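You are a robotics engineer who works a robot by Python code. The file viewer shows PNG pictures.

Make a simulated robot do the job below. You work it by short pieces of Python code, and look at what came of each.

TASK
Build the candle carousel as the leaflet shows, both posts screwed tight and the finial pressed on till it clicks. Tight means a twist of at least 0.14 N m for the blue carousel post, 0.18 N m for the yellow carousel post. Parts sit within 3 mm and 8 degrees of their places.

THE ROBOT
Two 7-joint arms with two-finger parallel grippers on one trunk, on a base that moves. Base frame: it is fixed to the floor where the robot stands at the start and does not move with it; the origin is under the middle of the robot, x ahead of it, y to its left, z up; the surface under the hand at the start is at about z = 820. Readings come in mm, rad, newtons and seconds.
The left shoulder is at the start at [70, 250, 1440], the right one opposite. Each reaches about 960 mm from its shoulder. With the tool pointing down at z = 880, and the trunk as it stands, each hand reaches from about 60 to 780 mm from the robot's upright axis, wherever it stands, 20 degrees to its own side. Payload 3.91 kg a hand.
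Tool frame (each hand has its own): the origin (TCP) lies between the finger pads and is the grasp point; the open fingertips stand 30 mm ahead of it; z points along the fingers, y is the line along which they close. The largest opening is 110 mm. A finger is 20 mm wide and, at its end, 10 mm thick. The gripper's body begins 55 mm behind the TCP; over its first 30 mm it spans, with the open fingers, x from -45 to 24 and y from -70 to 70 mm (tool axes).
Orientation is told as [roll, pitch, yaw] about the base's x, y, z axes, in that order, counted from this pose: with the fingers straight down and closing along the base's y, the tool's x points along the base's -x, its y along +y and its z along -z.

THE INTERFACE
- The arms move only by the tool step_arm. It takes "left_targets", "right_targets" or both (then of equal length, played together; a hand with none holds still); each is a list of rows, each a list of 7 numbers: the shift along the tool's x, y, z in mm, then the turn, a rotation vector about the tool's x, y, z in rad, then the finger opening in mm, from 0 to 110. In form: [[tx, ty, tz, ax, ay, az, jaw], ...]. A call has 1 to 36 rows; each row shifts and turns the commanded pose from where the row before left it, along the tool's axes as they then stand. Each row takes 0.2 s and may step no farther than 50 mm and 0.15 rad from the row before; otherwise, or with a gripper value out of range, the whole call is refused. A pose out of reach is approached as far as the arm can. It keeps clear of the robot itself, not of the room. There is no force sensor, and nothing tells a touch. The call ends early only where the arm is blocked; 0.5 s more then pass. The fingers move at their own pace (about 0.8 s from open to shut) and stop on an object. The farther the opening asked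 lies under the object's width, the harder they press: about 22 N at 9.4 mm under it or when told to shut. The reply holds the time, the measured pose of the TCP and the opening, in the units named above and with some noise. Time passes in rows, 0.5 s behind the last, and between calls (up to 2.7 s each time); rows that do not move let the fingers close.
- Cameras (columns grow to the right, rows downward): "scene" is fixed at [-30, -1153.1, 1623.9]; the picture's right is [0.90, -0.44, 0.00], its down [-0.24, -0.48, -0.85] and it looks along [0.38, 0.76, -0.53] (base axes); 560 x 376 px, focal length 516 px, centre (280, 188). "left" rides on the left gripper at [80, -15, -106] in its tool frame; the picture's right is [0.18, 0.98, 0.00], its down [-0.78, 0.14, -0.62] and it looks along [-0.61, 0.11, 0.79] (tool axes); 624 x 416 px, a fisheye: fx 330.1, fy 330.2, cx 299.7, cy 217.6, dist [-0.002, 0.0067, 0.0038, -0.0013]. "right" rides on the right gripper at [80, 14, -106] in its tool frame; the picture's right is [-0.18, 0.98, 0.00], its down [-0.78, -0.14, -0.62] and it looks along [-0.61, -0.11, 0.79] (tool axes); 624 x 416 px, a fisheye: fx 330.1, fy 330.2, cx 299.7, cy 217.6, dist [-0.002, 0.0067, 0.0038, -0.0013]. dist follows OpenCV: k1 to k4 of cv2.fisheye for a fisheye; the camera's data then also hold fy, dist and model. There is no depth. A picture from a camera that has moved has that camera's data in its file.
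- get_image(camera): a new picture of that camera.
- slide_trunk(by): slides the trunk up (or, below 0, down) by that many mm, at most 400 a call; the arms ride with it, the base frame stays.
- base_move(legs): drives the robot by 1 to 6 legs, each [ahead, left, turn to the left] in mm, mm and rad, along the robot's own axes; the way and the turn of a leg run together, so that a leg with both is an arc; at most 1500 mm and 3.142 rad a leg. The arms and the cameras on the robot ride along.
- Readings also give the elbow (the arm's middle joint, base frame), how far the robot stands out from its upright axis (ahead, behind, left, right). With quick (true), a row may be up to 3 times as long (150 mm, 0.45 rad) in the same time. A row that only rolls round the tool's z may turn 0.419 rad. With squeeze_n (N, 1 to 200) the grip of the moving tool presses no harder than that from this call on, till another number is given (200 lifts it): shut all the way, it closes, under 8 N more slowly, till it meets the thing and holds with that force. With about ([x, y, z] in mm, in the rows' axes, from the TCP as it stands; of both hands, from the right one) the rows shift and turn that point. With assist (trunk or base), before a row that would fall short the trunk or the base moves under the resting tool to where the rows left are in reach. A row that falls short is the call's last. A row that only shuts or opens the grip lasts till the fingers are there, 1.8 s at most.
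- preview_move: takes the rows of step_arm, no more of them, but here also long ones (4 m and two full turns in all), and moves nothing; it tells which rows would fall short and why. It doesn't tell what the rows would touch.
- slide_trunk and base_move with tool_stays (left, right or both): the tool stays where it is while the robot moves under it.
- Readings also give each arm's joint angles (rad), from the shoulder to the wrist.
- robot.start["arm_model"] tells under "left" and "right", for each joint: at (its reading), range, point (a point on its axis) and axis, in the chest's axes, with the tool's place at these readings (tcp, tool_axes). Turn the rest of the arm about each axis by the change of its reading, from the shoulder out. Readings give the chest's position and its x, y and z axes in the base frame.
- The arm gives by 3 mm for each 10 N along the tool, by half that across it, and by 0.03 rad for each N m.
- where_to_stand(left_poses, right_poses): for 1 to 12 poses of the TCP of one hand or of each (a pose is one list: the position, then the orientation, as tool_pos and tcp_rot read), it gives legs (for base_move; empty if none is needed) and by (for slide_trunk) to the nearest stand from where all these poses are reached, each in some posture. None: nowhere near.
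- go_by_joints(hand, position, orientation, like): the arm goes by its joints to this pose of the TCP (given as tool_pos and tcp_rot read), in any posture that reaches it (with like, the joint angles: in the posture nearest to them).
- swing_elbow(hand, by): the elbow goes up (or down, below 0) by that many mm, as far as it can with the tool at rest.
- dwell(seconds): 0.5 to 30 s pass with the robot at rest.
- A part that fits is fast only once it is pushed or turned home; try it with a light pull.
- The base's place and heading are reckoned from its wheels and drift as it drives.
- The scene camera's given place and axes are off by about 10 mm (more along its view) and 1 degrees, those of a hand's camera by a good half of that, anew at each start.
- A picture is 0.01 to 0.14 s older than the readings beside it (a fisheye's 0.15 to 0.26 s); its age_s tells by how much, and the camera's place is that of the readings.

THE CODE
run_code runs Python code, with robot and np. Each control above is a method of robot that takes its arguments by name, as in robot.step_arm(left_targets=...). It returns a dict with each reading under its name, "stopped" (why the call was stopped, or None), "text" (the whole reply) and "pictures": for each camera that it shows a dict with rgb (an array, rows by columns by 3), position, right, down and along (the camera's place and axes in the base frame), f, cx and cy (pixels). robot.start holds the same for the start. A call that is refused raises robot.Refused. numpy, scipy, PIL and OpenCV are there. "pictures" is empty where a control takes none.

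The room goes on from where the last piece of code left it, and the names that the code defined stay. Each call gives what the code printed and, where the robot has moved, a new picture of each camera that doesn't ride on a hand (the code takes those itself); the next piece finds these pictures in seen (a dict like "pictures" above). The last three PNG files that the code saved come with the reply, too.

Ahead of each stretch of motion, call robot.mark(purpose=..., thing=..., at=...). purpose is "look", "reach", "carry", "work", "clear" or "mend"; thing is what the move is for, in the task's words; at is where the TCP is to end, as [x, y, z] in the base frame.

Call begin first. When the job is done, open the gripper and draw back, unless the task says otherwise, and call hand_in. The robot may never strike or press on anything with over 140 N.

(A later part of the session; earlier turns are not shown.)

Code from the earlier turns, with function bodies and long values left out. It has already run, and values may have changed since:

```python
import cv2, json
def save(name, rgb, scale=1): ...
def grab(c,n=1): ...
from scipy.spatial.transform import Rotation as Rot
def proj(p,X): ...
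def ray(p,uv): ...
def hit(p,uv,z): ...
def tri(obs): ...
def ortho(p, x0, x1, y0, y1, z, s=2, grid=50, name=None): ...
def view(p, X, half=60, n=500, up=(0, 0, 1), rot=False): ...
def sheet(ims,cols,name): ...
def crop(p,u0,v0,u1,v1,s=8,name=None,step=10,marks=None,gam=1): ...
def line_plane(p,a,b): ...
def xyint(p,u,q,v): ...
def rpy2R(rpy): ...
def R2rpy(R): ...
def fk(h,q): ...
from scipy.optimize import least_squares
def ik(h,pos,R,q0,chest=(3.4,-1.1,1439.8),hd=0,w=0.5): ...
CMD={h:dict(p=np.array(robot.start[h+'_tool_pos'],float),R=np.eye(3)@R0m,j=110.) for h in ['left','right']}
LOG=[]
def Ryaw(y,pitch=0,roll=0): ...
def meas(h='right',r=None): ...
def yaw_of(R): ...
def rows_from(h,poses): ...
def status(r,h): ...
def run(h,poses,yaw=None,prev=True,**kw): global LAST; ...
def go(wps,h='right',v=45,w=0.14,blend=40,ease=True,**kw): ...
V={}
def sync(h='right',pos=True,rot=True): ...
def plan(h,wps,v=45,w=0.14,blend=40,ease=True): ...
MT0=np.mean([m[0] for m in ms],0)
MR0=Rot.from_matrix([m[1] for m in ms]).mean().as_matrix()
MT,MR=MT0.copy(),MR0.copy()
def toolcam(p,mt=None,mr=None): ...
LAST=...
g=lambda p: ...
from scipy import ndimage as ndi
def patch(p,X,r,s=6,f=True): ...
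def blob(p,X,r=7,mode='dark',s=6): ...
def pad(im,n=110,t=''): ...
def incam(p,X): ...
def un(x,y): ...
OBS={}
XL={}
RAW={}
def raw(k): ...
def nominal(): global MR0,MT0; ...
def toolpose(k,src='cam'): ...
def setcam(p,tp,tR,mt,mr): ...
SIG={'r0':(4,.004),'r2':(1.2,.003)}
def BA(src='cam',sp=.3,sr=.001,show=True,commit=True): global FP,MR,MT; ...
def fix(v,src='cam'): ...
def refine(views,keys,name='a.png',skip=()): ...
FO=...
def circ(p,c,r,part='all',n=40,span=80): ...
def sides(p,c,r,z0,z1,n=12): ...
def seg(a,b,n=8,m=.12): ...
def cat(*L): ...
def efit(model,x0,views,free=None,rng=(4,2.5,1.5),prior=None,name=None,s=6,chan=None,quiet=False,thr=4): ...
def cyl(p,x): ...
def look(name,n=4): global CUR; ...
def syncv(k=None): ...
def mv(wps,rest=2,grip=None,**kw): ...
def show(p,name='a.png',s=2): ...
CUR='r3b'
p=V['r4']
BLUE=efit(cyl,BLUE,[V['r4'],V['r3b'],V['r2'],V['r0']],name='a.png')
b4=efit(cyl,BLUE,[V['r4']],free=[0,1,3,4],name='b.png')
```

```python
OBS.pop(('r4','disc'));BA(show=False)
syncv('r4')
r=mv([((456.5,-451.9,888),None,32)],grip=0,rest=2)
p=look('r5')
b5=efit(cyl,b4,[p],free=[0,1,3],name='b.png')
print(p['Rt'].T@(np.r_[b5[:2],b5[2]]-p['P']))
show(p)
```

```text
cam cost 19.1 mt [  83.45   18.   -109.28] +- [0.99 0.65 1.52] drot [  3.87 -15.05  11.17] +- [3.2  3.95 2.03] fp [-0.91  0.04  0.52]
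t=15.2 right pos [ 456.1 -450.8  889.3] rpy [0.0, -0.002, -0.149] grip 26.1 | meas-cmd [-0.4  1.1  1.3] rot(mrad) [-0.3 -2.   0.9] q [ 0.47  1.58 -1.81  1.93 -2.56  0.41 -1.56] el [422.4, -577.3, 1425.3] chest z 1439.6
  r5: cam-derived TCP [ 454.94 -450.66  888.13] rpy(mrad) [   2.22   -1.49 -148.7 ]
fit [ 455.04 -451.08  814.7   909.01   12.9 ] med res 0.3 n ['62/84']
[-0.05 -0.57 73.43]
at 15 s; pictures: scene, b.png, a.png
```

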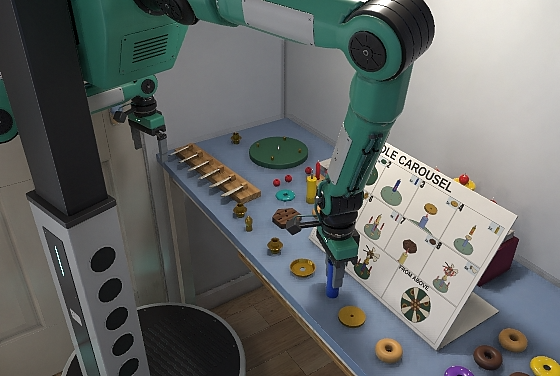

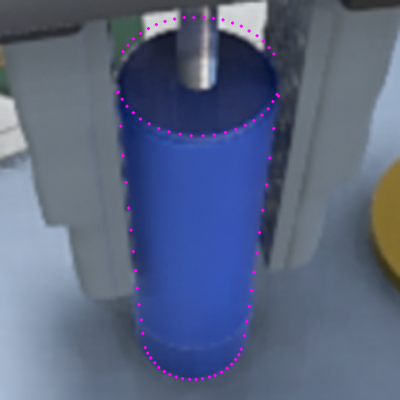

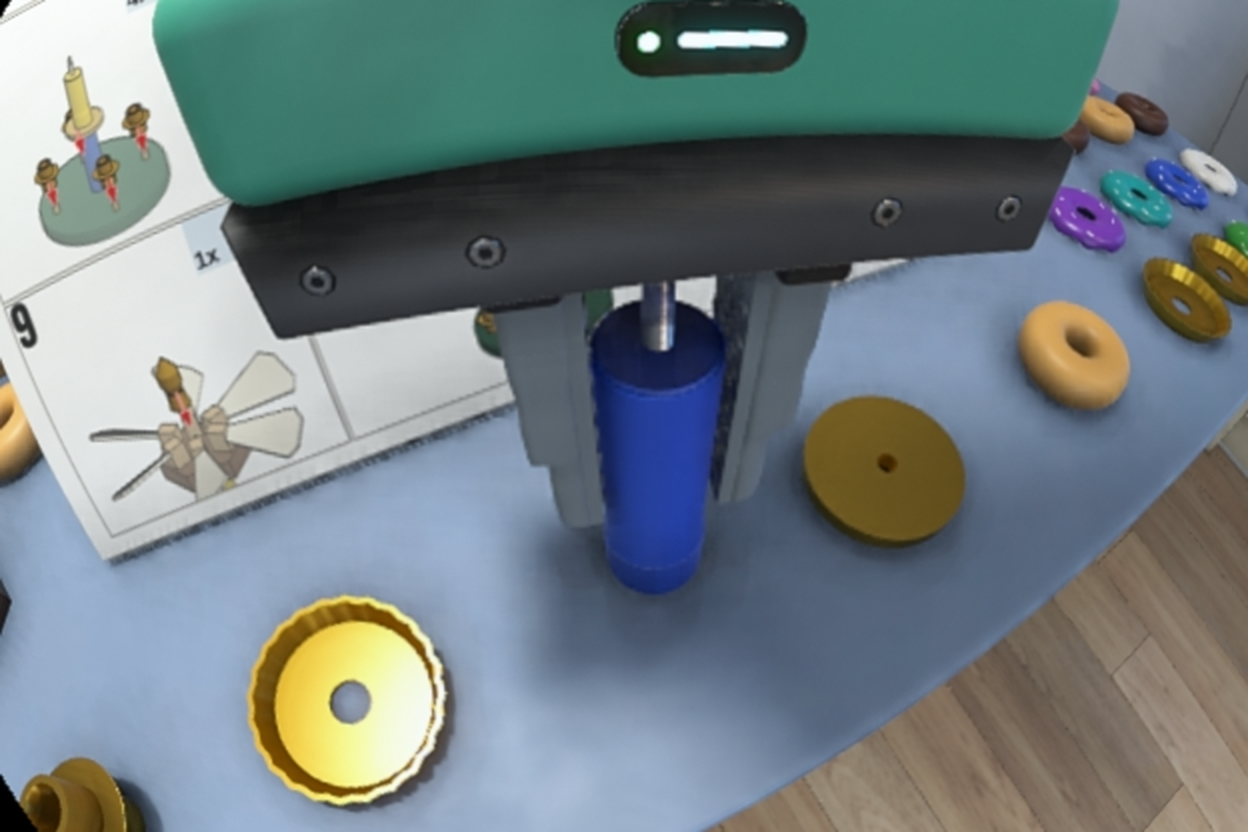

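```python
CHAIN0=len(LOG)-1
robot.mark(purpose='carry',thing='blue carousel post',at=[630,168,908])
r=mv([((456.5,-451.9,990),None,None),((490,-200,1015),0.3,None),((575,80,1005),0.8,None)],blend=70)
p=look('r6');show(p)
```

```text
t=19.5 right pos [ 575.8   78.3 1003.5] rpy [0.001, -0.001, 0.798] grip 26.1 | meas-cmd [ 0.8 -1.7 -1.5] rot(mrad) [ 1.4  0.  -2. ] q [ 0.96  0.58 -1.51  1.87 -2.14  1.47 -2.23] el [608.2, -287.9, 1242.7] chest z 1439.4
  r6: cam-derived TCP [ 574.15   78.93 1003.02] rpy(mrad) [ -0.4    1.63 799.06]
at 20 s; pictures: scene, a.png
```

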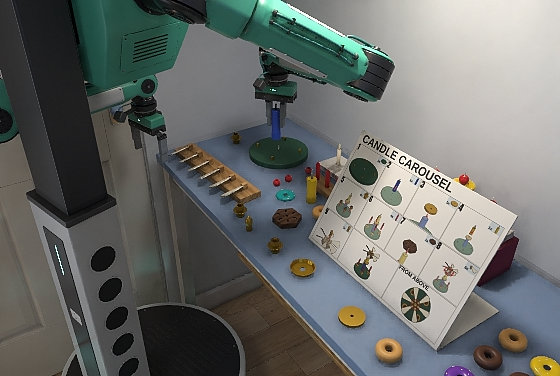

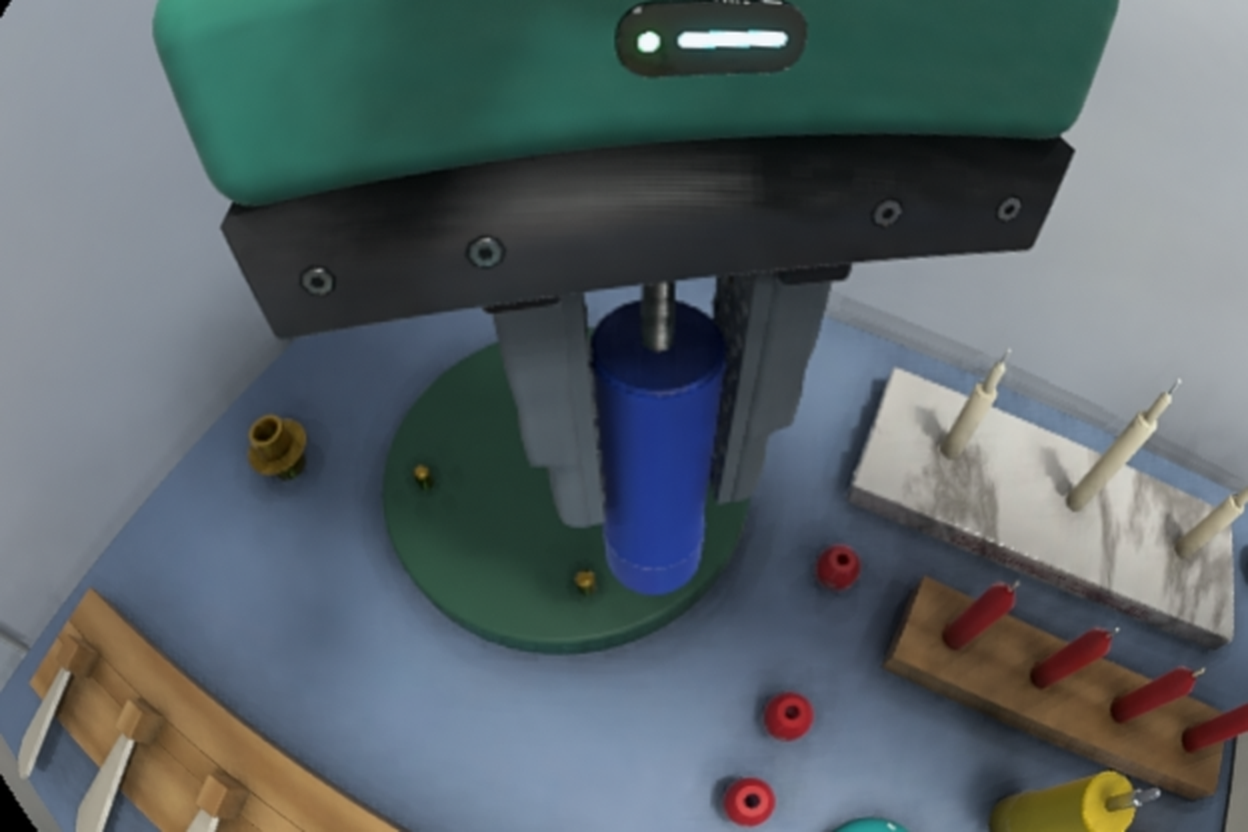

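```python
r=mv([((630.5,167.5,975),1.45,None)])
p=look('r7');show(p)
```

```text
t=21.4 right pos [630.8 166.9 974.2] rpy [0.0, 0.001, 1.452] grip 26.1 | meas-cmd [ 0.3 -0.6 -0.8] rot(mrad) [-1.   0.1  2. ] q [ 1.07  0.36 -1.6   1.49 -2.03  1.34 -3.  ] el [621.9, -195.9, 1253.7] chest z 1439.4
  r7: cam-derived TCP [631.03 166.59 972.75] rpy(mrad) [   3.93    0.46 1450.78]
at 21 s; pictures: scene, a.png
```

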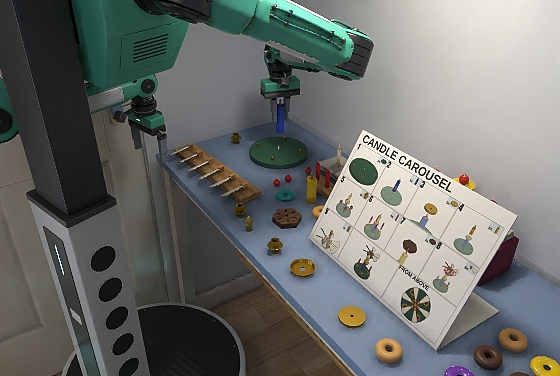

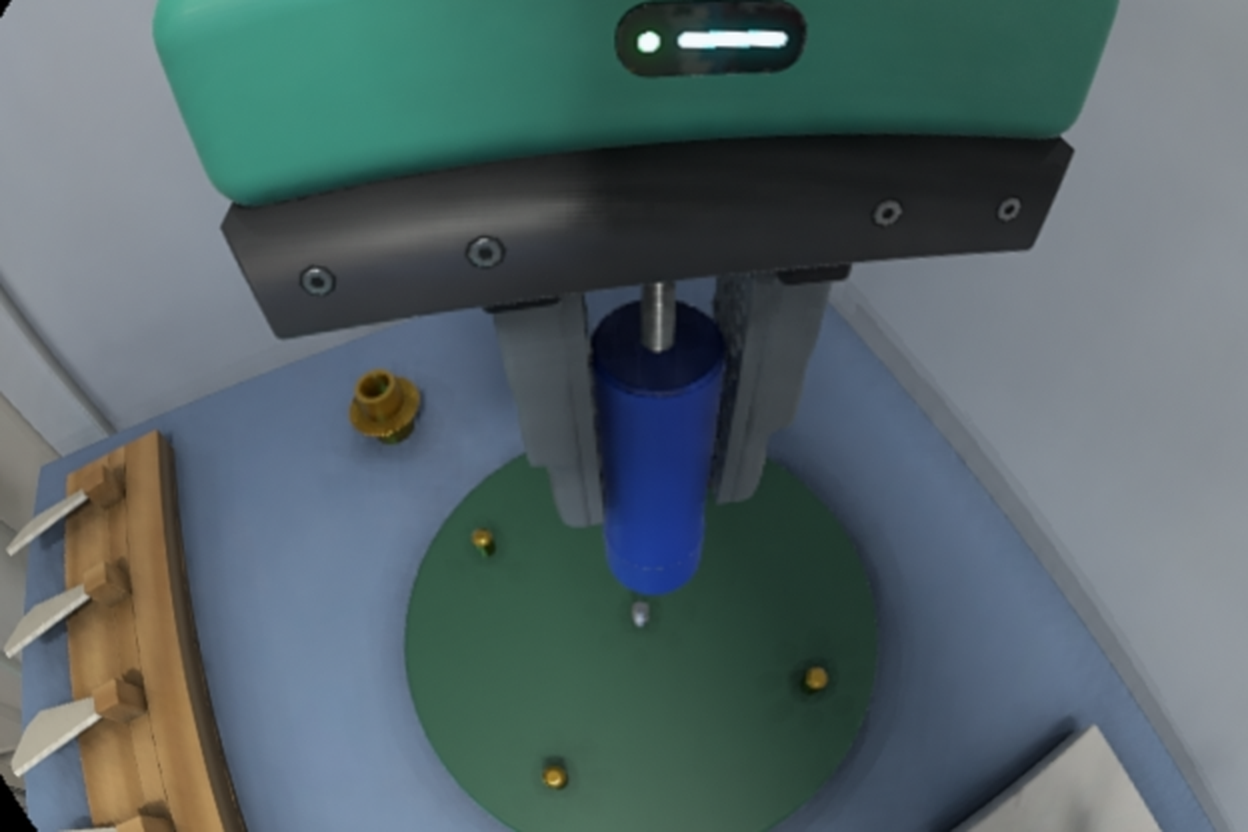

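```python
def nominal():
    global MT0,MR0
    ks=[k for k in V if k not in('r3',)]
    MT0=np.clip(np.mean([V[k]['tR'].T@(raw(k)[0]-V[k]['tp']) for k in ks],0),np.array([80,14,-106])-.5,np.array([80,14,-106])+.5)
    MR0=Rot.from_matrix([V[k]['tR'].T@raw(k)[1] for k in ks]).mean().as_matrix()
G=[np.zeros(3),np.zeros(3)];G0=np.array([550.,0,950])
NOCH={'r0','r1','r2','r3','r3b','r4'}   # views without a usable command chain
LOADED=set()
def Gapply(p,R,g=None):
    g=G if g is None else g;Rg=Rot.from_rotvec(g[1]).as_matrix();return G0+Rg@(p-G0)+g[0],Rg@R
def readpose(k):
    a,A=toolpose(k,'tool');b,B=toolpose(k,'cam');return (a+b)/2,Rot.from_matrix([A,B]).mean().as_matrix()
SR=(.6,.0011);SC=(.4,.0015)
def priorpose(k):
    a,A=readpose(k)
    if k in NOCH or k in LOADED: return a,A
    c,C=Gapply(*V[k]['cmd']);w=SR[0]**2/(SR[0]**2+SC[0]**2);wr=SR[1]**2/(SR[1]**2+SC[1]**2)
    return a+(c-a)*w,Rot.from_matrix([A,C]).mean([1-wr,wr]).as_matrix()
POSE={}
def fix(v,src=None):
    tp,tR=POSE[v] if v in POSE else priorpose(v)
    V[v].update({k:x for k,x in setcam(V[v],tp,tR,MT,MR).items() if k in('position','right','down','along')});V[v]['P']=tp;V[v]['Rt']=tR
EXTRA=[]
def BA(show=True,commit=True):
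    global MT,MR,FP,G
    nominal()
    vs=[v for v in V if v!='r3' and (any(vv==v for vv,_ in OBS) or v not in NOCH|LOADED)]
    ls=sorted(k for k in set(k for _,k in OBS) if sum(1 for _,kk in OBS if kk==k)>1)
    li={k:i for i,k in enumerate(ls)};TP={v:readpose(v) for v in vs}
    byv={v:[(li[k],uv,k) for (vv,k),uv in OBS.items() if vv==v and k in li] for v in vs}
    N=15
    def unpack(x):
        return MT0+x[:3],Rot.from_rotvec(x[3:6]).as_matrix()@MR0,x[6:9],[x[9:12],x[12:15]],x[N:N+6*len(vs)].reshape(-1,6),x[N+6*len(vs):].reshape(-1,3)
    def f(x,det=False):
        mt,mr,fp,g,dv,X=unpack(x);res=[x[:3]/5,x[3:6]/.012,fp/np.array([1.5,.5,1.5]),g[0]/3,g[1]/.005];D={};Dc={}
        Rd=Rot.from_rotvec(dv[:,3:]).as_matrix()
        for i,v in enumerate(vs):
            a,b=SIG.get(v,SR);res+= [dv[i,:3]/np.array([a,a,min(a,1.2)]),dv[i,3:]/np.array([min(b,.002),min(b,.002),b])]
            tp=TP[v][0]+dv[i,:3];tR=Rd[i]@TP[v][1]
            if v not in NOCH|LOADED:
                c,C=Gapply(*V[v]['cmd'],g);M=tR@C.T;er=np.array([M[2,1]-M[1,2],M[0,2]-M[2,0],M[1,0]-M[0,1]])/2;Dc[v]=np.r_[tp-c,er*1000];res+=[(tp-c)/SC[0],er/SC[1]]
            if not byv[v]: continue
            q=setcam(V[v],tp,tR,mt,mr)
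            e=proj(q,X[[o[0] for o in byv[v]]])-np.array([o[1] for o in byv[v]]);D[v]=e
            e=e/.35;res.append((np.sign(e)*np.sqrt(8*(np.sqrt(1+e*e/4)-1))).ravel())
        e=np.array([proj(toolcam(V[v],mt,mr),[sx*(10+fp[0]),sy*(V[v]['jaw']/2+fp[2]),30+fp[1]])-uv for v,sy,sx,uv in FO]);D['f']=e;res.append(e.ravel()/.6)
        for ex in EXTRA: res.append(ex(mt,mr))
        return (D,Dc) if det else np.concatenate(res)
    x0=np.r_[np.zeros(N+6*len(vs)),np.concatenate([XL[k] for k in ls])]
    s=least_squares(f,x0,x_scale='jac',max_nfev=25);mt,mr,fp,g,dv,X=unpack(s.x)
    sd=np.sqrt(np.diag(np.linalg.inv(s.jac.T@s.jac)))
    print('cost',round(s.cost,1),'dof',len(s.fun)-len(s.x),'mt',mt,'+-',sd[:3],'drot',s.x[3:6]*1000,'+-',sd[3:6]*1000,'fp',fp,'G',g[0],g[1]*1000)
    if show:
        D,Dc=f(s.x,True)
        for i,v in enumerate(vs):
            if v in D: print(v,'vs read',dv[i,:3].round(1),(dv[i,3:]*1000).round(1),'vs cmd',Dc[v].round(1) if v in Dc else '','rms',np.sqrt((D[v]**2).mean()).round(2),[(o[2],e.round(1).tolist()) for o,e in zip(byv[v],D[v]) if np.abs(e).max()>.9])
        print('finger',D['f'].round(1).tolist())
    if commit:
        MT,MR,FP,G=mt,mr,fp,g
        for k in ls: XL[k]=X[li[k]]
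        for i,v in enumerate(vs): POSE[v]=(TP[v][0]+dv[i,:3],Rot.from_rotvec(dv[i,3:]).as_matrix()@TP[v][1])
        for v in V: fix(v)
for v in V: fix(v)
refine(['r6'],['b1','b2','b3','p1','p2'],name='b.png');refine(['r7'],['p1','p2','p4'],name='c.png')
OBS[('r5','dish')]=un(351,702)
BA()
print({k:XL[k] for k in ['p1','p2','p3','p4','hub','dish']})
sheet([view(V[k],(630.5,168,843),22,400) for k in['r0','r1','r2','r7']]+[view(V[k],XL['p1'],22,400) for k in['r0','r1','r6','r7']],4,'a.png')
```

```text
cost 28.8 dof 106 mt [  83.23   17.49 -110.14] +- [0.82 0.47 1.07] drot [  2.99 -10.84   7.18] +- [2.07 3.13 1.39] fp [-0.83  0.05  0.64] G [ 0.09 -0.06 -0.95] [-1.08  0.25 -0.35]
r0 vs read [1.3 2.7 0.3] [-0.2 -0.2  0.6] vs cmd  rms 0.2 []
r1 vs read [-0.5 -0.  -0.2] [ 0.6  0.2 -0.2] vs cmd  rms 0.23 [('lBL', [1.0, 0.3])]
r2 vs read [ 0.2  0.5 -0.4] [-0.5  0.8  0.6] vs cmd  rms 0.11 []
r3b vs read [-0.4 -0.7 -0.6] [-0.9  0.3 -0.2] vs cmd  rms 0.14 []
r4 vs read [-0.2  0.4  0.7] [ 0.6 -0.1  0.3] vs cmd  rms 0.24 []
r5 vs read [ 0.7 -1.1 -0.7] [-0.5  0.7 -0.6] vs cmd [-0.1  0.5  0.4  1.1 -1.5  0.8] rms 0.07 []
r6 vs read [0.4 0.7 0.6] [-0.5 -0.2  0.6] vs cmd [ 0.1 -0.4 -0.2  0.5 -0.4 -0.6] rms 0.08 []
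r7 vs read [-0.   0.4  0.3] [-0.2 -0.5 -0.6] vs cmd [-0.  -0.1 -0.1  0.6  1.   1.1] rms 0.08 []
finger [[-0.1, -0.0], [-0.5, 0.1], [0.1, 0.2], [0.0, -0.3], [0.5, -0.1], [-0.0, 0.0]]
{'p1': array([579.84, 117.06, 849.71]), 'p2': array([574.71, 215.44, 850.32]), 'p3': array([671.99, 219.04, 851.42]), 'p4': array([678.94, 122.31, 848.81]), 'hub': array([ 489.83, -163.17,  832.69]), 'dish': array([ 434.75, -353.85,  819.35])}
at 21 s; pictures: b.png, c.png, a.png
```

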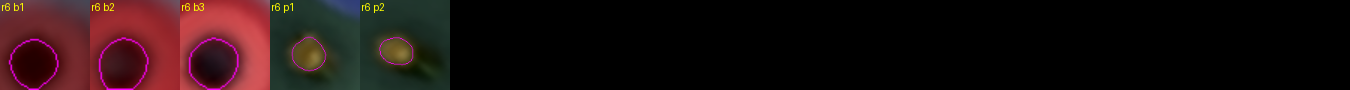

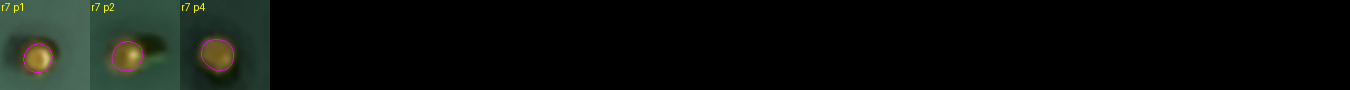

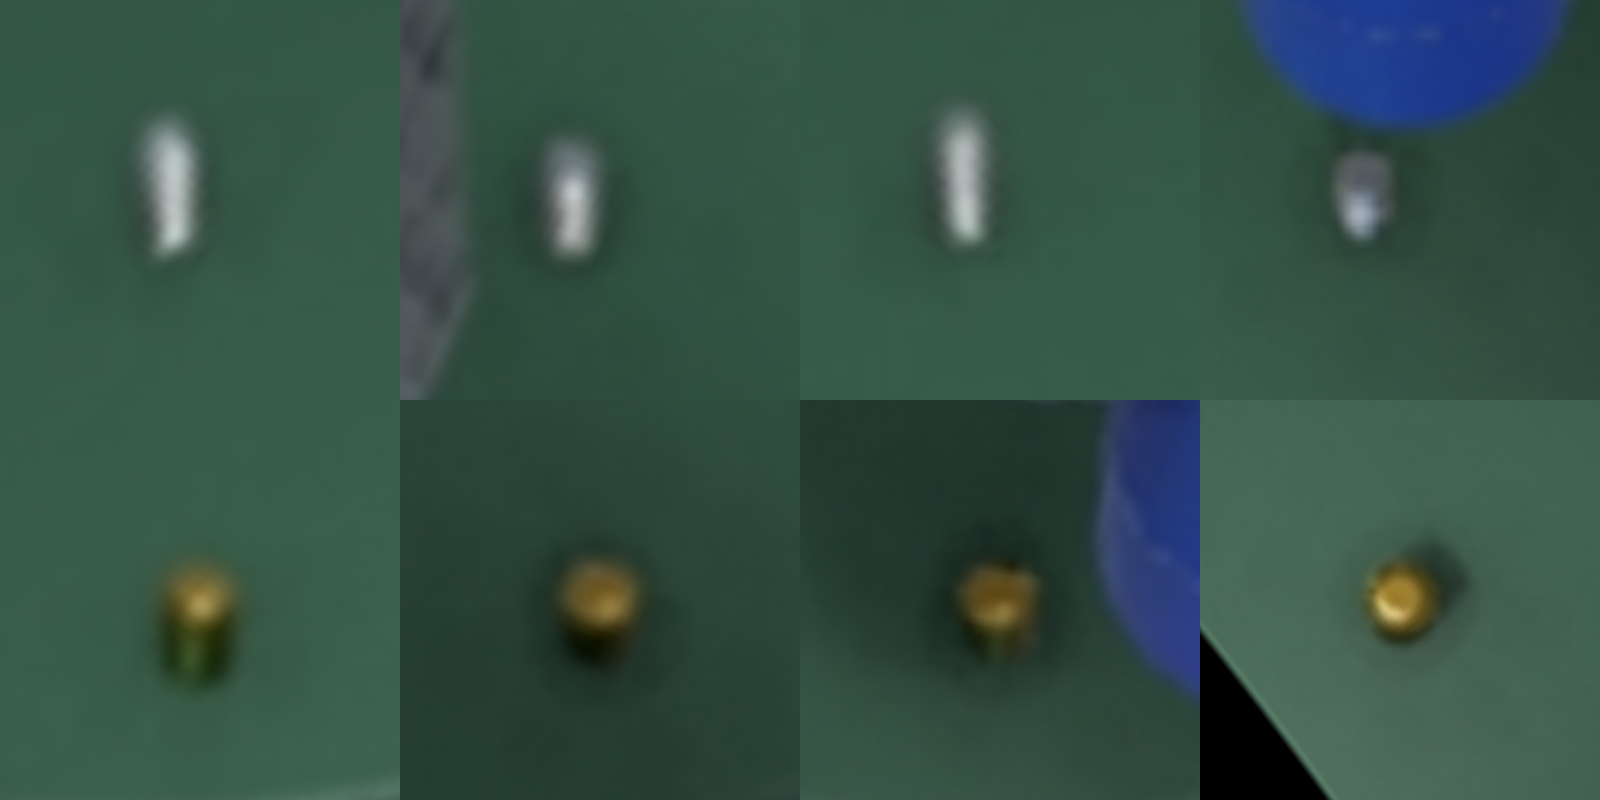

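```python
def boxpts(x0,x1,y0,y1,z0,z1,n=5):
    return np.stack(np.meshgrid(np.linspace(x0,x1,n),np.linspace(y0,y1,n),np.linspace(z0,z1,n)),-1).reshape(-1,3)
def setmask(p,held=None):
    q=toolcam(p);m=np.zeros((416,624),np.uint8);j=p['jaw']/2
    B=[boxpts(-10,10,s*j,s*(j+11),10,30) for s in(-1,1)]+[boxpts(-10,10,s*j,s*(j+17),-60,10) for s in(-1,1)]+[boxpts(-24,24,y,y+12,-110,-52) for y in range(-72,72,12)]
    if held is not None: B.append(held)
    for b in B: cv2.fillConvexPoly(m,cv2.convexHull(np.clip(proj(q,b),-2000,2000).astype(np.int32)),1)
    p['mask']=cv2.dilate(m,np.ones((5,5),np.uint8))>0
def cylpts(r,z0,z1,c=(0,0)):
    a=np.linspace(0,6.28,24);return np.concatenate([np.c_[c[0]+r*np.cos(a),c[1]+r*np.sin(a),0*a+z] for z in np.linspace(z0,z1,4)])
for k in V: setmask(V[k],cylpts(13.5,-20,72) if k in('r5','r6','r7') else None)
def basem(p,x):
    c=np.array(x[:3]);return cat(circ(p,c,x[3],'far',n=100,span=95),circ(p,np.array([x[0],x[1],x[4]]),x[3]+x[5],'near',n=20,span=25)) if p is V['r0'] or p is V['r2'] else circ(p,c,x[3],'far',n=140,span=100 if p is not V['r7'] else 175)
BS=efit(basem,[626.4,168.5,838,90,820,0],[V['r7'],V['r6'],V['r1'],V['r2'],V['r0']],free=[0,1,2,3,4],name='a.png',rng=(5,3,1.5))
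def stud(p,x):
    return cat(circ(p,np.array([x[0],x[1],x[2]]),x[4],'near',n=14,span=60),circ(p,np.array([x[0],x[1],x[3]]),x[4]-.4,'far',n=14,span=60),sides(p,np.array(x[:3]),x[4],x[2]+2,x[3]-2,6))
ST=efit(stud,[BS[0],BS[1],BS[2],BS[2]+13,3],[V['r7'],V['r1'],V['r2'],V['r0']],name='b.png',rng=(2,1.5),chan=(.5,0,.5))
# held part, fitted in a tool frame turned upright (z up)
FL=np.diag([-1.,1,-1])
def heldview(p):
    q=dict(p);q.pop('mask',None);Rc=FL@MR;q.update(position=FL@MT,right=Rc[:,0],down=Rc[:,1],along=Rc[:,2]);return q
def tilt(M,x,zr=0):
    return tuple(m+np.outer(m[:,2]-zr,[x[0],x[1],0]) for m in M)
def heldcyl(p,x):
    c=np.array(x[:3]);t=np.array([x[0],x[1],x[3]])
    return tilt(cat(circ(p,c,x[4],'near',span=80),circ(p,t,x[4]-.3,'far',span=50),sides(p,c,x[4],x[2]+2,-42)),x[5:7],x[2])
zb=819-V['r5']['P'][2];print('bottom',zb)
HB=efit(heldcyl,[0,0,zb,zb+90,13,0,0],[heldview(V['r7']),heldview(V['r6'])],free=[0,1,3,4,6],name='c.png')
print('TCP',V['r7']['P'])
```

```text
fit [626.28 168.96 838.95  93.94 821.68   0.  ] med res 0.16 n ['43/70', '27/70', '47/70', '41/60', '34/60']
fit [625.77 167.71 841.26 853.53   1.82] med res 0.15 n ['18/26', '23/26', '26/26', '26/26']
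bottom -68.92787124396807
fit [ -0.84  -0.01 -68.93  18.94  14.02   0.     0.  ] med res 0.14 n ['60/64', '60/64']
TCP [630.61 167.34 973.7 ]
at 21 s; pictures: a.png, b.png, c.png
```

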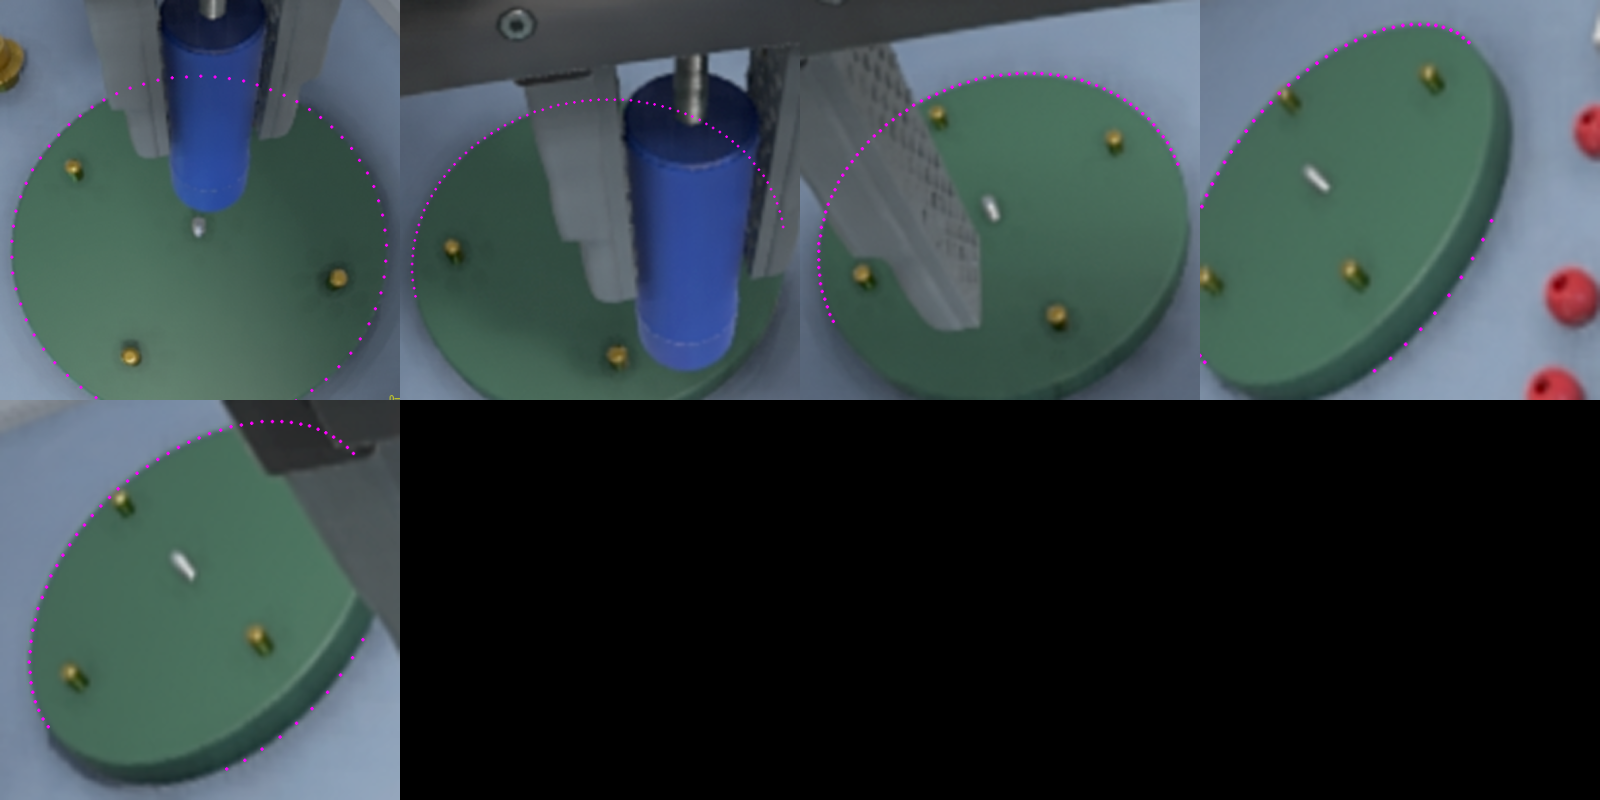

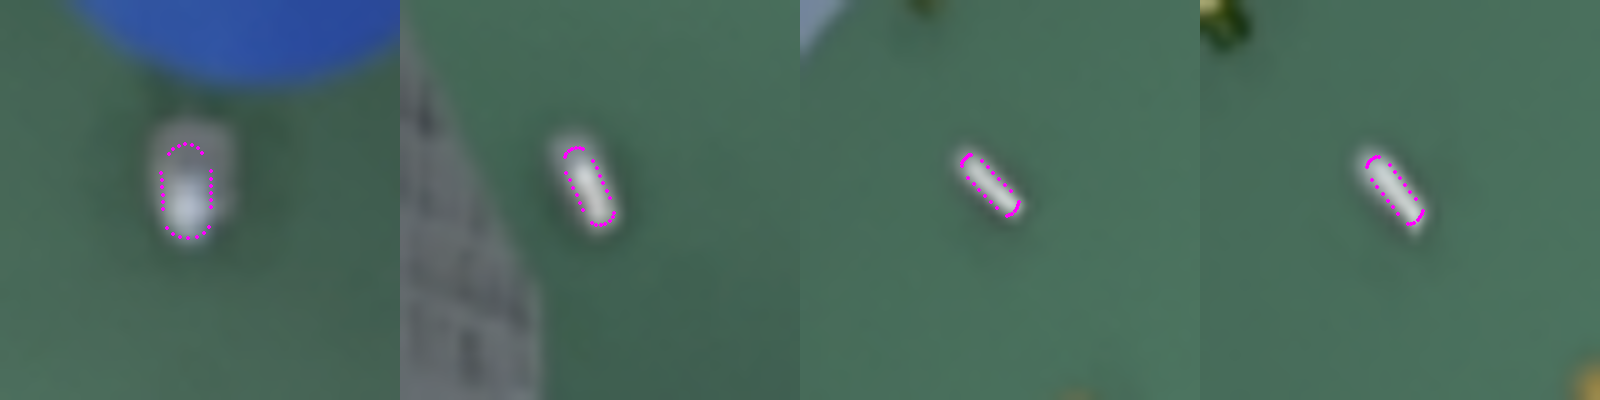

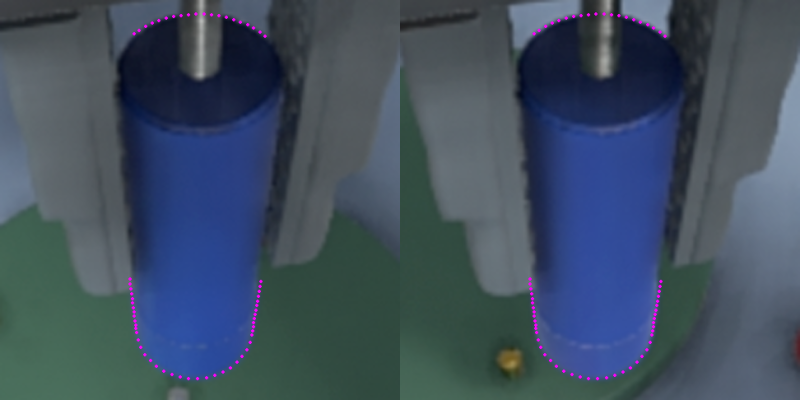

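```python
def cyl2(p,x):
    c=np.array(x[:3]);t=np.array([x[0],x[1],x[3]])
    return cat(circ(p,c,x[4],'near',span=80),circ(p,t,x[4]-.3,'far',span=70),sides(p,c,x[4],x[2]+3,x[3]-3))
B2=efit(cyl2,[454,-450.5,820,908,14],[V['r4'],V['r3b'],V['r2'],V['r0']],name='a.png',chan=(-1,-.5,1))
B2=efit(cyl2,B2,[V['r4'],V['r3b'],V['r2'],V['r0']],name='a.png',rng=(1.5,1.5))
for k in['r4','r5']: print(k,V[k]['P'],FL@V[k]['Rt'].T@(B2[:3]-V[k]['P']),R2rpy(V[k]['Rt'])*1000)
def over(p,pts,half=20,n=400,c=None):
    uv=proj(p,pts);c=uv.mean(0) if c is None else proj(p,c);u0=int(np.clip(c[0]-half,0,624-2*half));v0=int(np.clip(c[1]-half,0,416-2*half))
    im=crop(p,u0,v0,u0+2*half,v0+2*half,max(1,int(np.ceil(n/(2*half)))),marks=uv,step=1000,gam=.75);return cv2.resize(np.rot90(im,2).copy(),(n,n),interpolation=cv2.INTER_AREA)
sheet([over(V[k],stud(V[k],[626.3,168.5,838.5,854,3])[0],14) for k in['r7','r1','r2','r0']],4,'b.png')
```

```text
fit [ 456.6  -451.83  814.17  905.87   13.12] med res 0.31 n ['50/64', '63/64', '62/64', '62/64']
fit [ 456.5  -451.81  814.27  905.94   13.16] med res 0.3 n ['49/64', '64/64', '63/64', '61/64']
r4 [ 456.6  -453.15  887.8 ] [ -0.59   1.4  -73.53] [  -1.13   -4.1  -149.15]
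r5 [ 456.34 -451.53  887.93] [  0.11  -0.26 -73.66] [   0.18   -1.27 -149.45]
at 21 s; pictures: a.png, b.png
```

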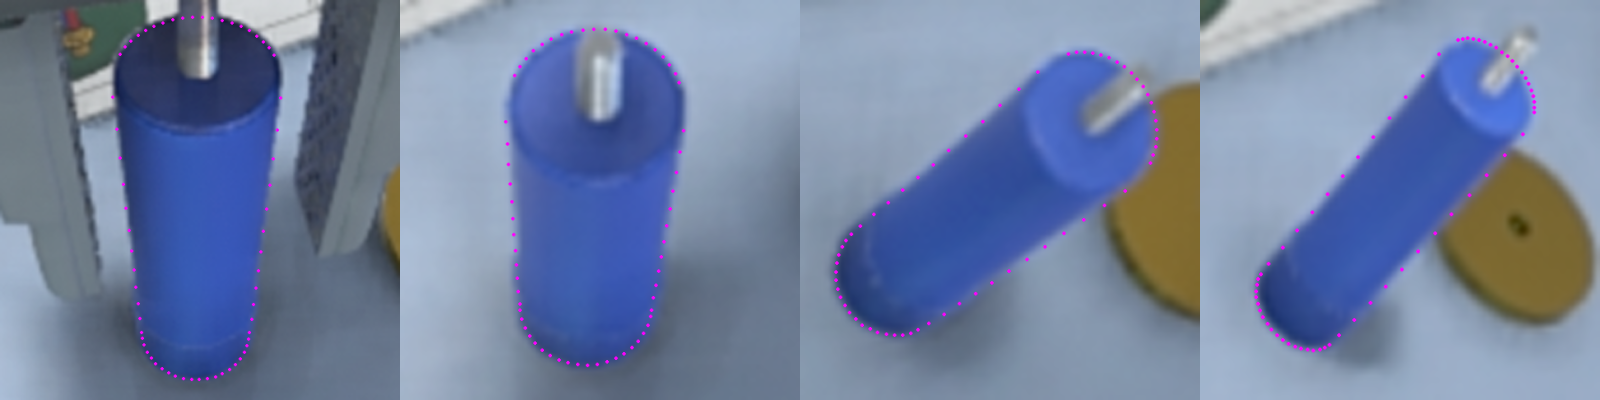

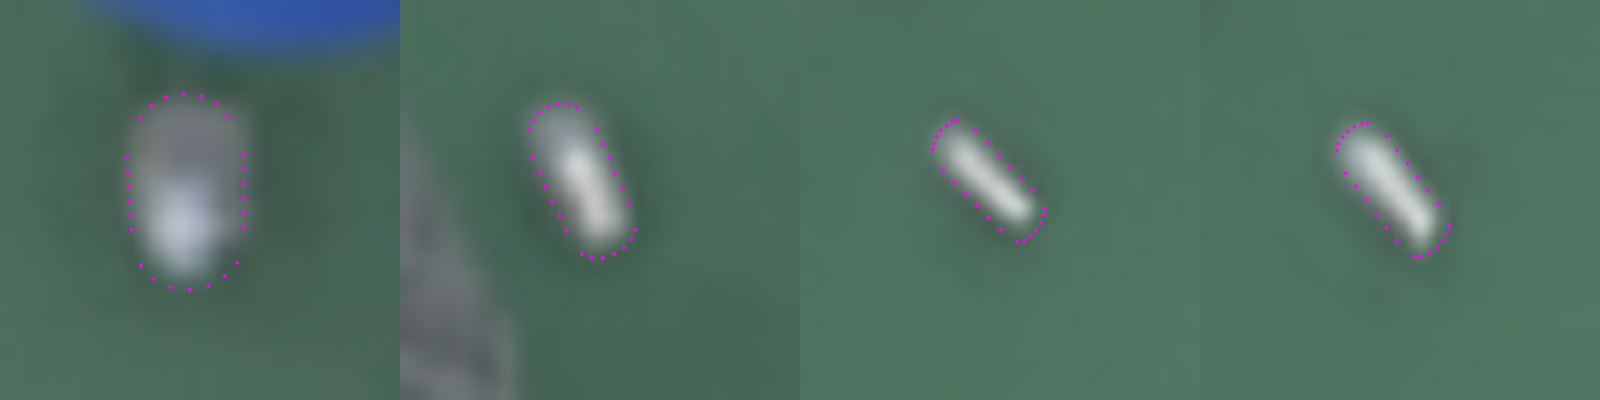

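```python
def Ginv(X):
    Rg=Rot.from_rotvec(G[1]).as_matrix();return G0+Rg.T@(np.array(X,float)-G0-G[0])
def rel(X,k=None):
    # command coordinates of the world point X, anchored at view k
    p=V[k or CUR];return p['cmd'][0]+(np.array(X,float)-p['P'])
def rim(p,x): return circ(p,np.array(x[:3]),x[3],'all',n=140)
def basechk(p,name=None):
    x=efit(rim,BS[:4],[p],free=[0,1,2],rng=(5,2.5,1.5),quiet=True,name=name);print('  base seen offset',x[:3]-BS[:3]);return x[:3]-BS[:3]
basechk(V['r7'])
tg=np.array([626.4,169.1])
r=mv([(rel([*tg,950],'r7'),None,None),(rel([*tg,930],'r7'),None,None)],v=25,rest=0,blend=10)
r=mv([(rel([*tg,918.5],'r7'),None,None)],v=4,ease=False)
p=look('r8');setmask(p,cylpts(14,-20,72));basechk(p);show(p)
efit(heldcyl,HB,[heldview(p)],free=[0,1,3]);
```

```text
base seen offset [ 0.16 -0.18  0.3 ]
t=22.5 right pos [625.2 170.4 930. ] rpy [0.005, 0.002, 1.449] grip 26.1 | meas-cmd [-1.09  1.14 -1.3 ] rot(mrad) [-1.4  5.2 -1. ] q [ 1.02  0.32 -1.63  1.4  -2.06  1.28 -3.01] el [607.5, -184.3, 1238.0] chest z 1438.5
t=23.6 right pos [625.2 169.8 916.9] rpy [0.0, -0.002, 1.451] grip 26.1 | meas-cmd [-1.09  0.54 -2.9 ] rot(mrad) [ 2.  -0.2  1. ] q [ 1.02  0.31 -1.66  1.38 -2.06  1.24 -3.01] el [609.8, -176.6, 1240.3] chest z 1439.9
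Traceback (most recent call last):
  File "code28", line 14, in <module>
    p=look('r8');setmask(p,cylpts(14,-20,72));basechk(p);show(p)
  File "code20", line 3, in look
    p=grab('right',n);p['tp'],p['tR']=meas('right');p['jaw']=LAST['right_grip_width'];V[name]=p;raw(name);fix(name);p['cmd']=(CMD['right']['p'].copy(),CMD['right']['R'].copy())
                                                                                                          ~~~^^^^^^
  File "code25", line 22, in fix
    tp,tR=POSE[v] if v in POSE else priorpose(v)
                                    ~~~~~~~~~^^^
  File "code25", line 18, in priorpose
    c,C=Gapply(*V[k]['cmd']);w=SR[0]**2/(SR[0]**2+SC[0]**2);wr=SR[1]**2/(SR[1]**2+SC[1]**2)
                ~~~~^^^^^^^
KeyError: 'cmd'
at 24 s; pictures: scene
```

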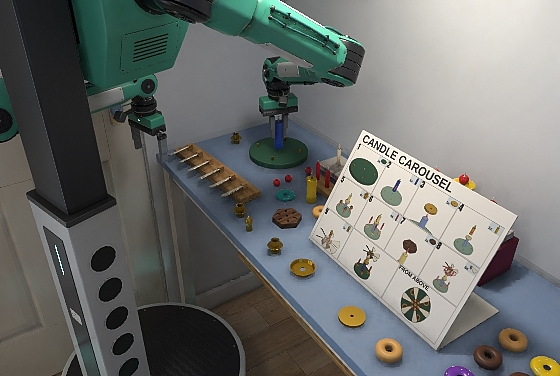

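```python
def look(name,n=4,held=None,loaded=False):
    global CUR
    p=grab('right',n);p['tp'],p['tR']=meas('right');p['jaw']=LAST['right_grip_width'];p['cmd']=(CMD['right']['p'].copy(),CMD['right']['R'].copy())
    V[name]=p;RAW.pop(name,None);POSE.pop(name,None);raw(name)
    if loaded: LOADED.add(name)
    fix(name);setmask(p,held);CUR=name;a,A=readpose(name);c,C=Gapply(*p['cmd'])
    print(f"  {name}: TCP {p['P']} read-cmd {a-c} rot {Rot.from_matrix(A@C.T).as_rotvec()*1000}")
    return p
def status(r,h):
    print(f"t={r['t']} pos {r[h+'_tool_pos']} rpy {r[h+'_tcp_rot']} grip {r[h+'_grip_width']} q {np.array(r[h+'_joint angles'])} el {np.round(r[h+'_elbow'])}"+(f"  STOPPED: {r['stopped']}" if r['stopped'] else ''))
HELD=cylpts(14,-20,72)
p=look('r8',held=HELD);basechk(p);show(p)
efit(heldcyl,HB,[heldview(p)],free=[0,1,3]);
```

```text
r8: TCP [626.09 169.55 918.04] read-cmd [-1.12  1.35 -1.97] rot [ 1.6  -0.65  1.02]
  base seen offset [-0.08  0.06 -0.23]
fit [ -0.74  -0.07 -68.93  18.81  14.02   0.     0.  ] med res 0.16 n ['60/64']
at 24 s; pictures: a.png
```

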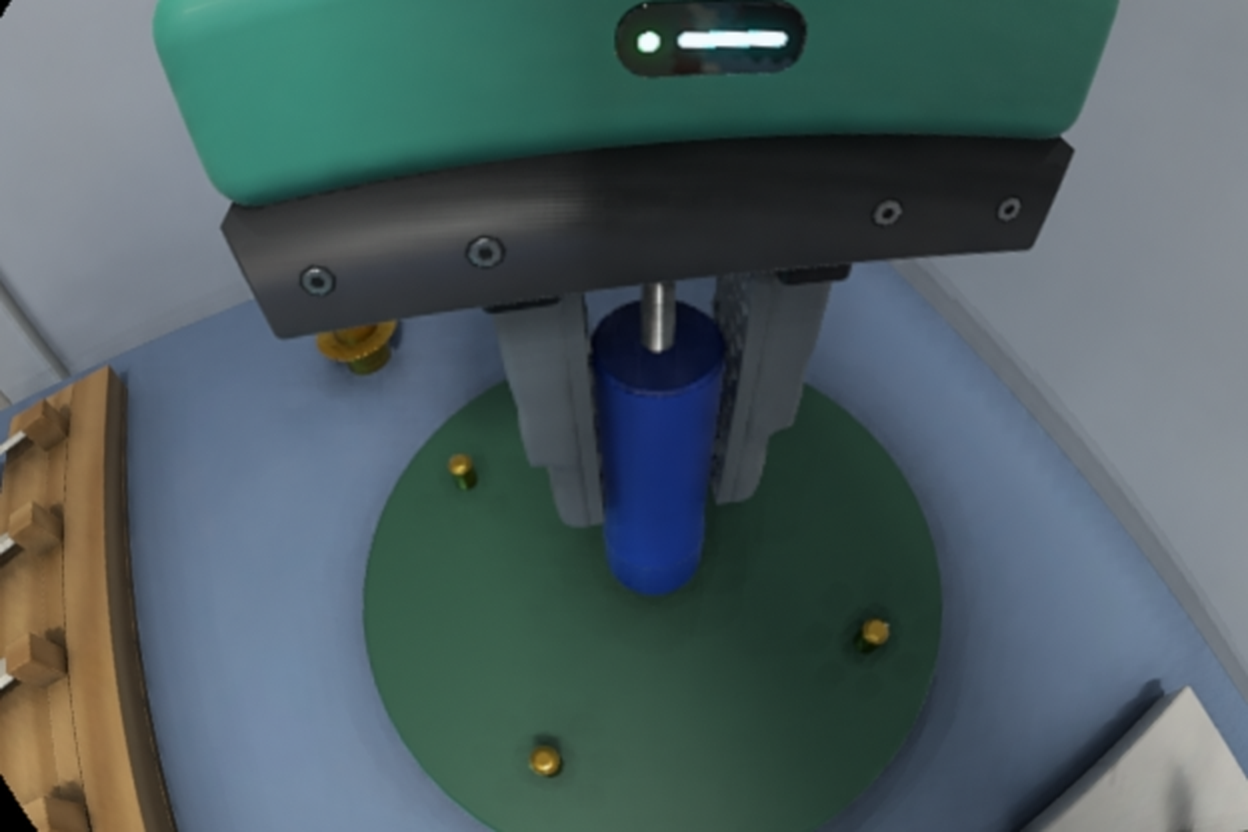

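```python
def seen_tcp(p):
    # TCP as the base's rim shows it
    x=efit(rim,BS[:4],[p],free=[0,1,2],rng=(6,2.5,1.5),quiet=True);t=p['P']-(x[:3]-BS[:3]);c=Gapply(*p['cmd'])[0]
    print('  TCP by rim',t,'minus cmd',t-c);return t
def dz(d,v=3,**kw): return mv([(CMD['right']['p']+[0,0,d],None,None)],v=v,ease=False,**kw)
robot.mark(purpose='work',thing='blue carousel post',at=[626.4,169,907.5])
r=dz(-5.5)
p=look('r9',held=HELD,loaded=True);seen_tcp(p);efit(heldcyl,HB,[heldview(p)],free=[0,1,3]);
```

```text
t=24.5 pos [626.8, 170.0, 912.2] rpy [0.003, 0.001, 1.45] grip 26.1 q [ 1.04  0.3  -1.7   1.36 -2.04  1.21 -3.01] el [ 611. -179. 1244.]
  r9: TCP [625.93 169.7  912.26] read-cmd [-0.5   0.56 -0.88] rot [0.84 3.18 0.56]
  TCP by rim [626.91 169.68 913.47] minus cmd [0.49 0.54 0.33]
fit [ -0.52  -0.07 -68.93  18.55  14.02   0.     0.  ] med res 0.2 n ['62/64']
at 25 s; pictures: scene
```

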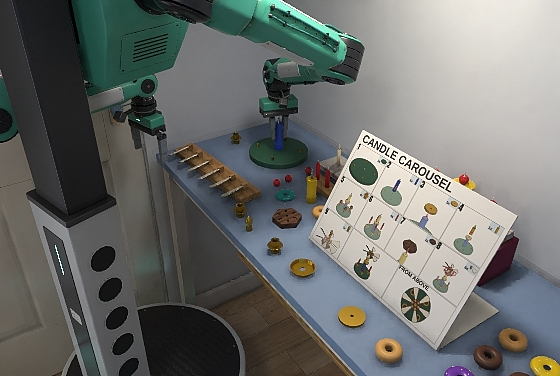

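```python
r=dz(-3)
p=look('r10',held=HELD,loaded=True);seen_tcp(p);efit(heldcyl,HB,[heldview(p)],free=[0,1,3]);
print(r['text'])
print(robot.preview_move(right_targets=[[0,0,0.2,0,0,0.4,0]]*14)['text'])
```

```text
t=25.2 pos [626.8, 170.0, 912.2] rpy [0.002, 0.001, 1.45] grip 26.1 q [ 1.04  0.3  -1.7   1.36 -2.04  1.21 -3.01] el [ 613. -173. 1242.]
  r10: TCP [625.91 169.71 912.24] read-cmd [-0.51  0.58  2.1 ] rot [0.45 2.43 0.5 ]
  TCP by rim [626.86 169.68 913.47] minus cmd [0.43 0.54 3.32]
fit [ -0.53  -0.08 -68.93  18.55  14.02   0.     0.  ] med res 0.18 n ['62/64']
t: 25.2
left_tool_pos: [230.2, 199.2, 931.2]
left_tcp_rot: [0.0, 0.002, 0.401]
left_grip_width: 109.8
left_joint angles: [-0.7, -0.131, -0.274, 2.279, -0.276, -1.614, 0.119]
left_elbow: [-130.3, 99.4, 1121.7]
right_tool_pos: [626.8, 170.0, 912.2]
right_tcp_rot: [0.002, 0.001, 1.45]
right_grip_width: 26.1
right_joint angles: [1.038, 0.3, -1.695, 1.36, -2.035, 1.211, -3.012]
right_elbow: [612.7, -172.8, 1242.4]
right joints allow a turn about the tool's z of: [6.283, 0.0]
trunk travel left (down, up): [-875.0, 65.0]
robot x, y, heading: [104.4, -10.2, 0.4]
stands out: [613.0, 290.0, 316.0, 426.0]
chest position: [104.5, -9.9, 1440.4]
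chest axes: [[0.9204, 0.3911, -0.0015], [-0.3911, 0.9204, 0.0002], [0.0015, 0.0004, 1.0]]
every row is in reach
at 25 s; pictures: scene
```

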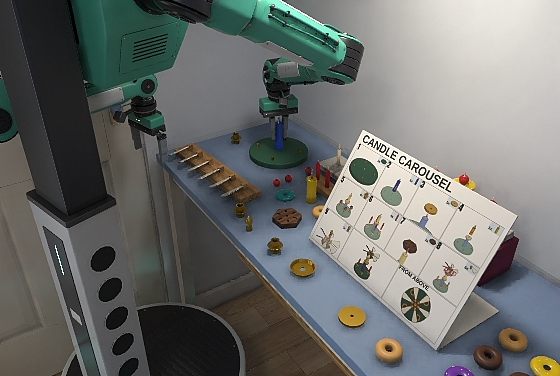

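```python
def roll(a,w=.35,rest=2,down=0,**kw):
    # a>0: clockwise from above
    c=CMD['right'];n=int(np.ceil(abs(a)/w))
    wt=np.ones(n+2);wt[0]=.5;wt[-2:]=(.7,.3)
    if n<3: wt=np.ones(n)
    s=np.cumsum(wt)/wt.sum()
    poses=[(c['p']-[0,0,down*t],Ryaw(c['yaw']-a*t),c['j']) for t in s]
    return run('right',poses+[poses[-1]]*rest,c['yaw']-a,**kw)
def pegs(p,z=850):
    o=[]
    for k in['p1','p2','p3','p4']:
        X=XL[k].copy();uv=proj(p,X)
        if incam(p,X) and not p['mask'][int(uv[1]),int(uv[0])]:
            u,_=blob(p,X,10,'gold')
            if u is not None: o.append((k,(hit(p,u,X[2])-X)[:2].round(1).tolist()))
    print('  peg shifts',o)
r=roll(3.0)
p=look('r11',held=HELD,loaded=True);seen_tcp(p);efit(heldcyl,HB,[heldview(p)],free=[0,1,3]);pegs(p);show(p)
```

```text
t=27.9 pos [626.8, 167.1, 912.1] rpy [-0.001, -0.009, -1.548] grip 26.1 q [ 0.74  0.27 -1.22  1.36 -2.36  1.48 -0.2 ] el [ 545. -186. 1156.]
  r11: TCP [626.3  166.87 912.4 ] read-cmd [-0.13 -2.26  2.25] rot [-7.06  0.34  1.71]
  TCP by rim [625.89 168.3  912.65] minus cmd [-0.54 -0.83  2.51]
fit [ -0.79   0.02 -68.93  19.09  14.02   0.     0.  ] med res 0.16 n ['60/64']
  peg shifts [('p2', [0.0, -1.3]), ('p3', [1.2, 0.2]), ('p4', [-0.7, -3.6])]
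at 28 s; pictures: scene, a.png
```

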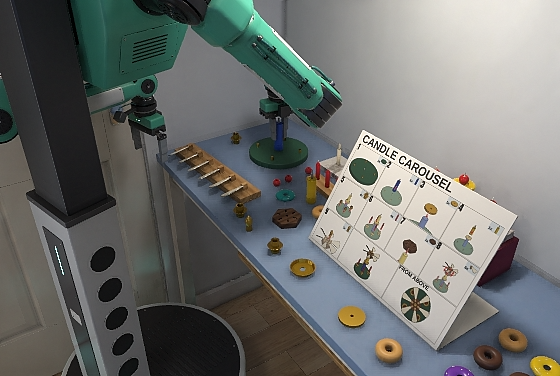

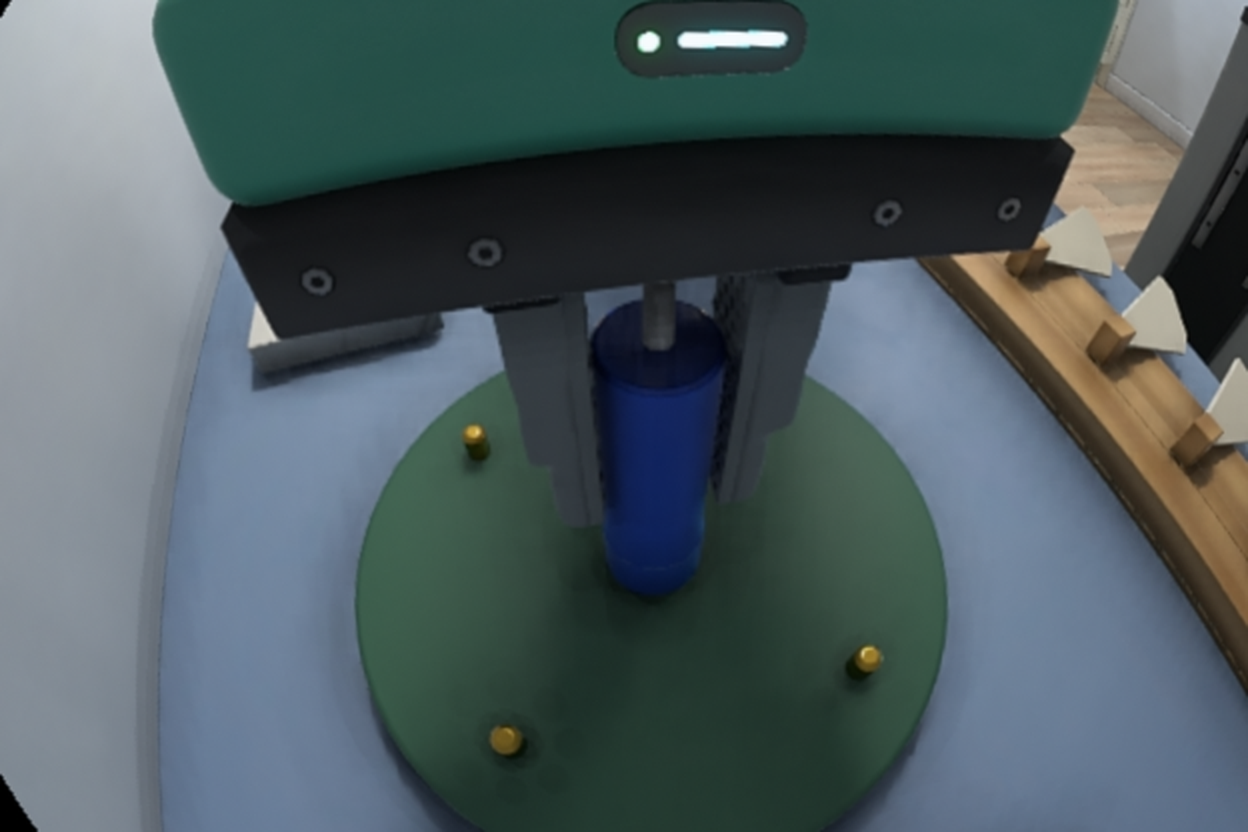

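```python
r=roll(3.0)
p=look('r12',held=HELD,loaded=True);seen_tcp(p);efit(heldcyl,HB,[heldview(p)],free=[0,1,3]);pegs(p);show(p)
```

```text
t=30.6 pos [626.5, 169.9, 911.5] rpy [0.0, 0.002, 1.736] grip 26.1 q [ 0.56  0.17 -0.93  1.36 -2.6   1.59  2.63] el [ 490. -175. 1111.]
  r12: TCP [624.79 170.48 910.94] read-cmd [-1.64  1.35  0.79] rot [-1.92 -0.17  2.76]
  TCP by rim [626.35 169.92 912.24] minus cmd [-0.08  0.79  2.09]
fit [ -0.38   0.   -68.93  18.52  14.02   0.     0.  ] med res 0.21 n ['61/64']
  peg shifts [('p1', [-1.6, 0.6]), ('p4', [-2.5, 0.3])]
at 31 s; pictures: scene, a.png
```

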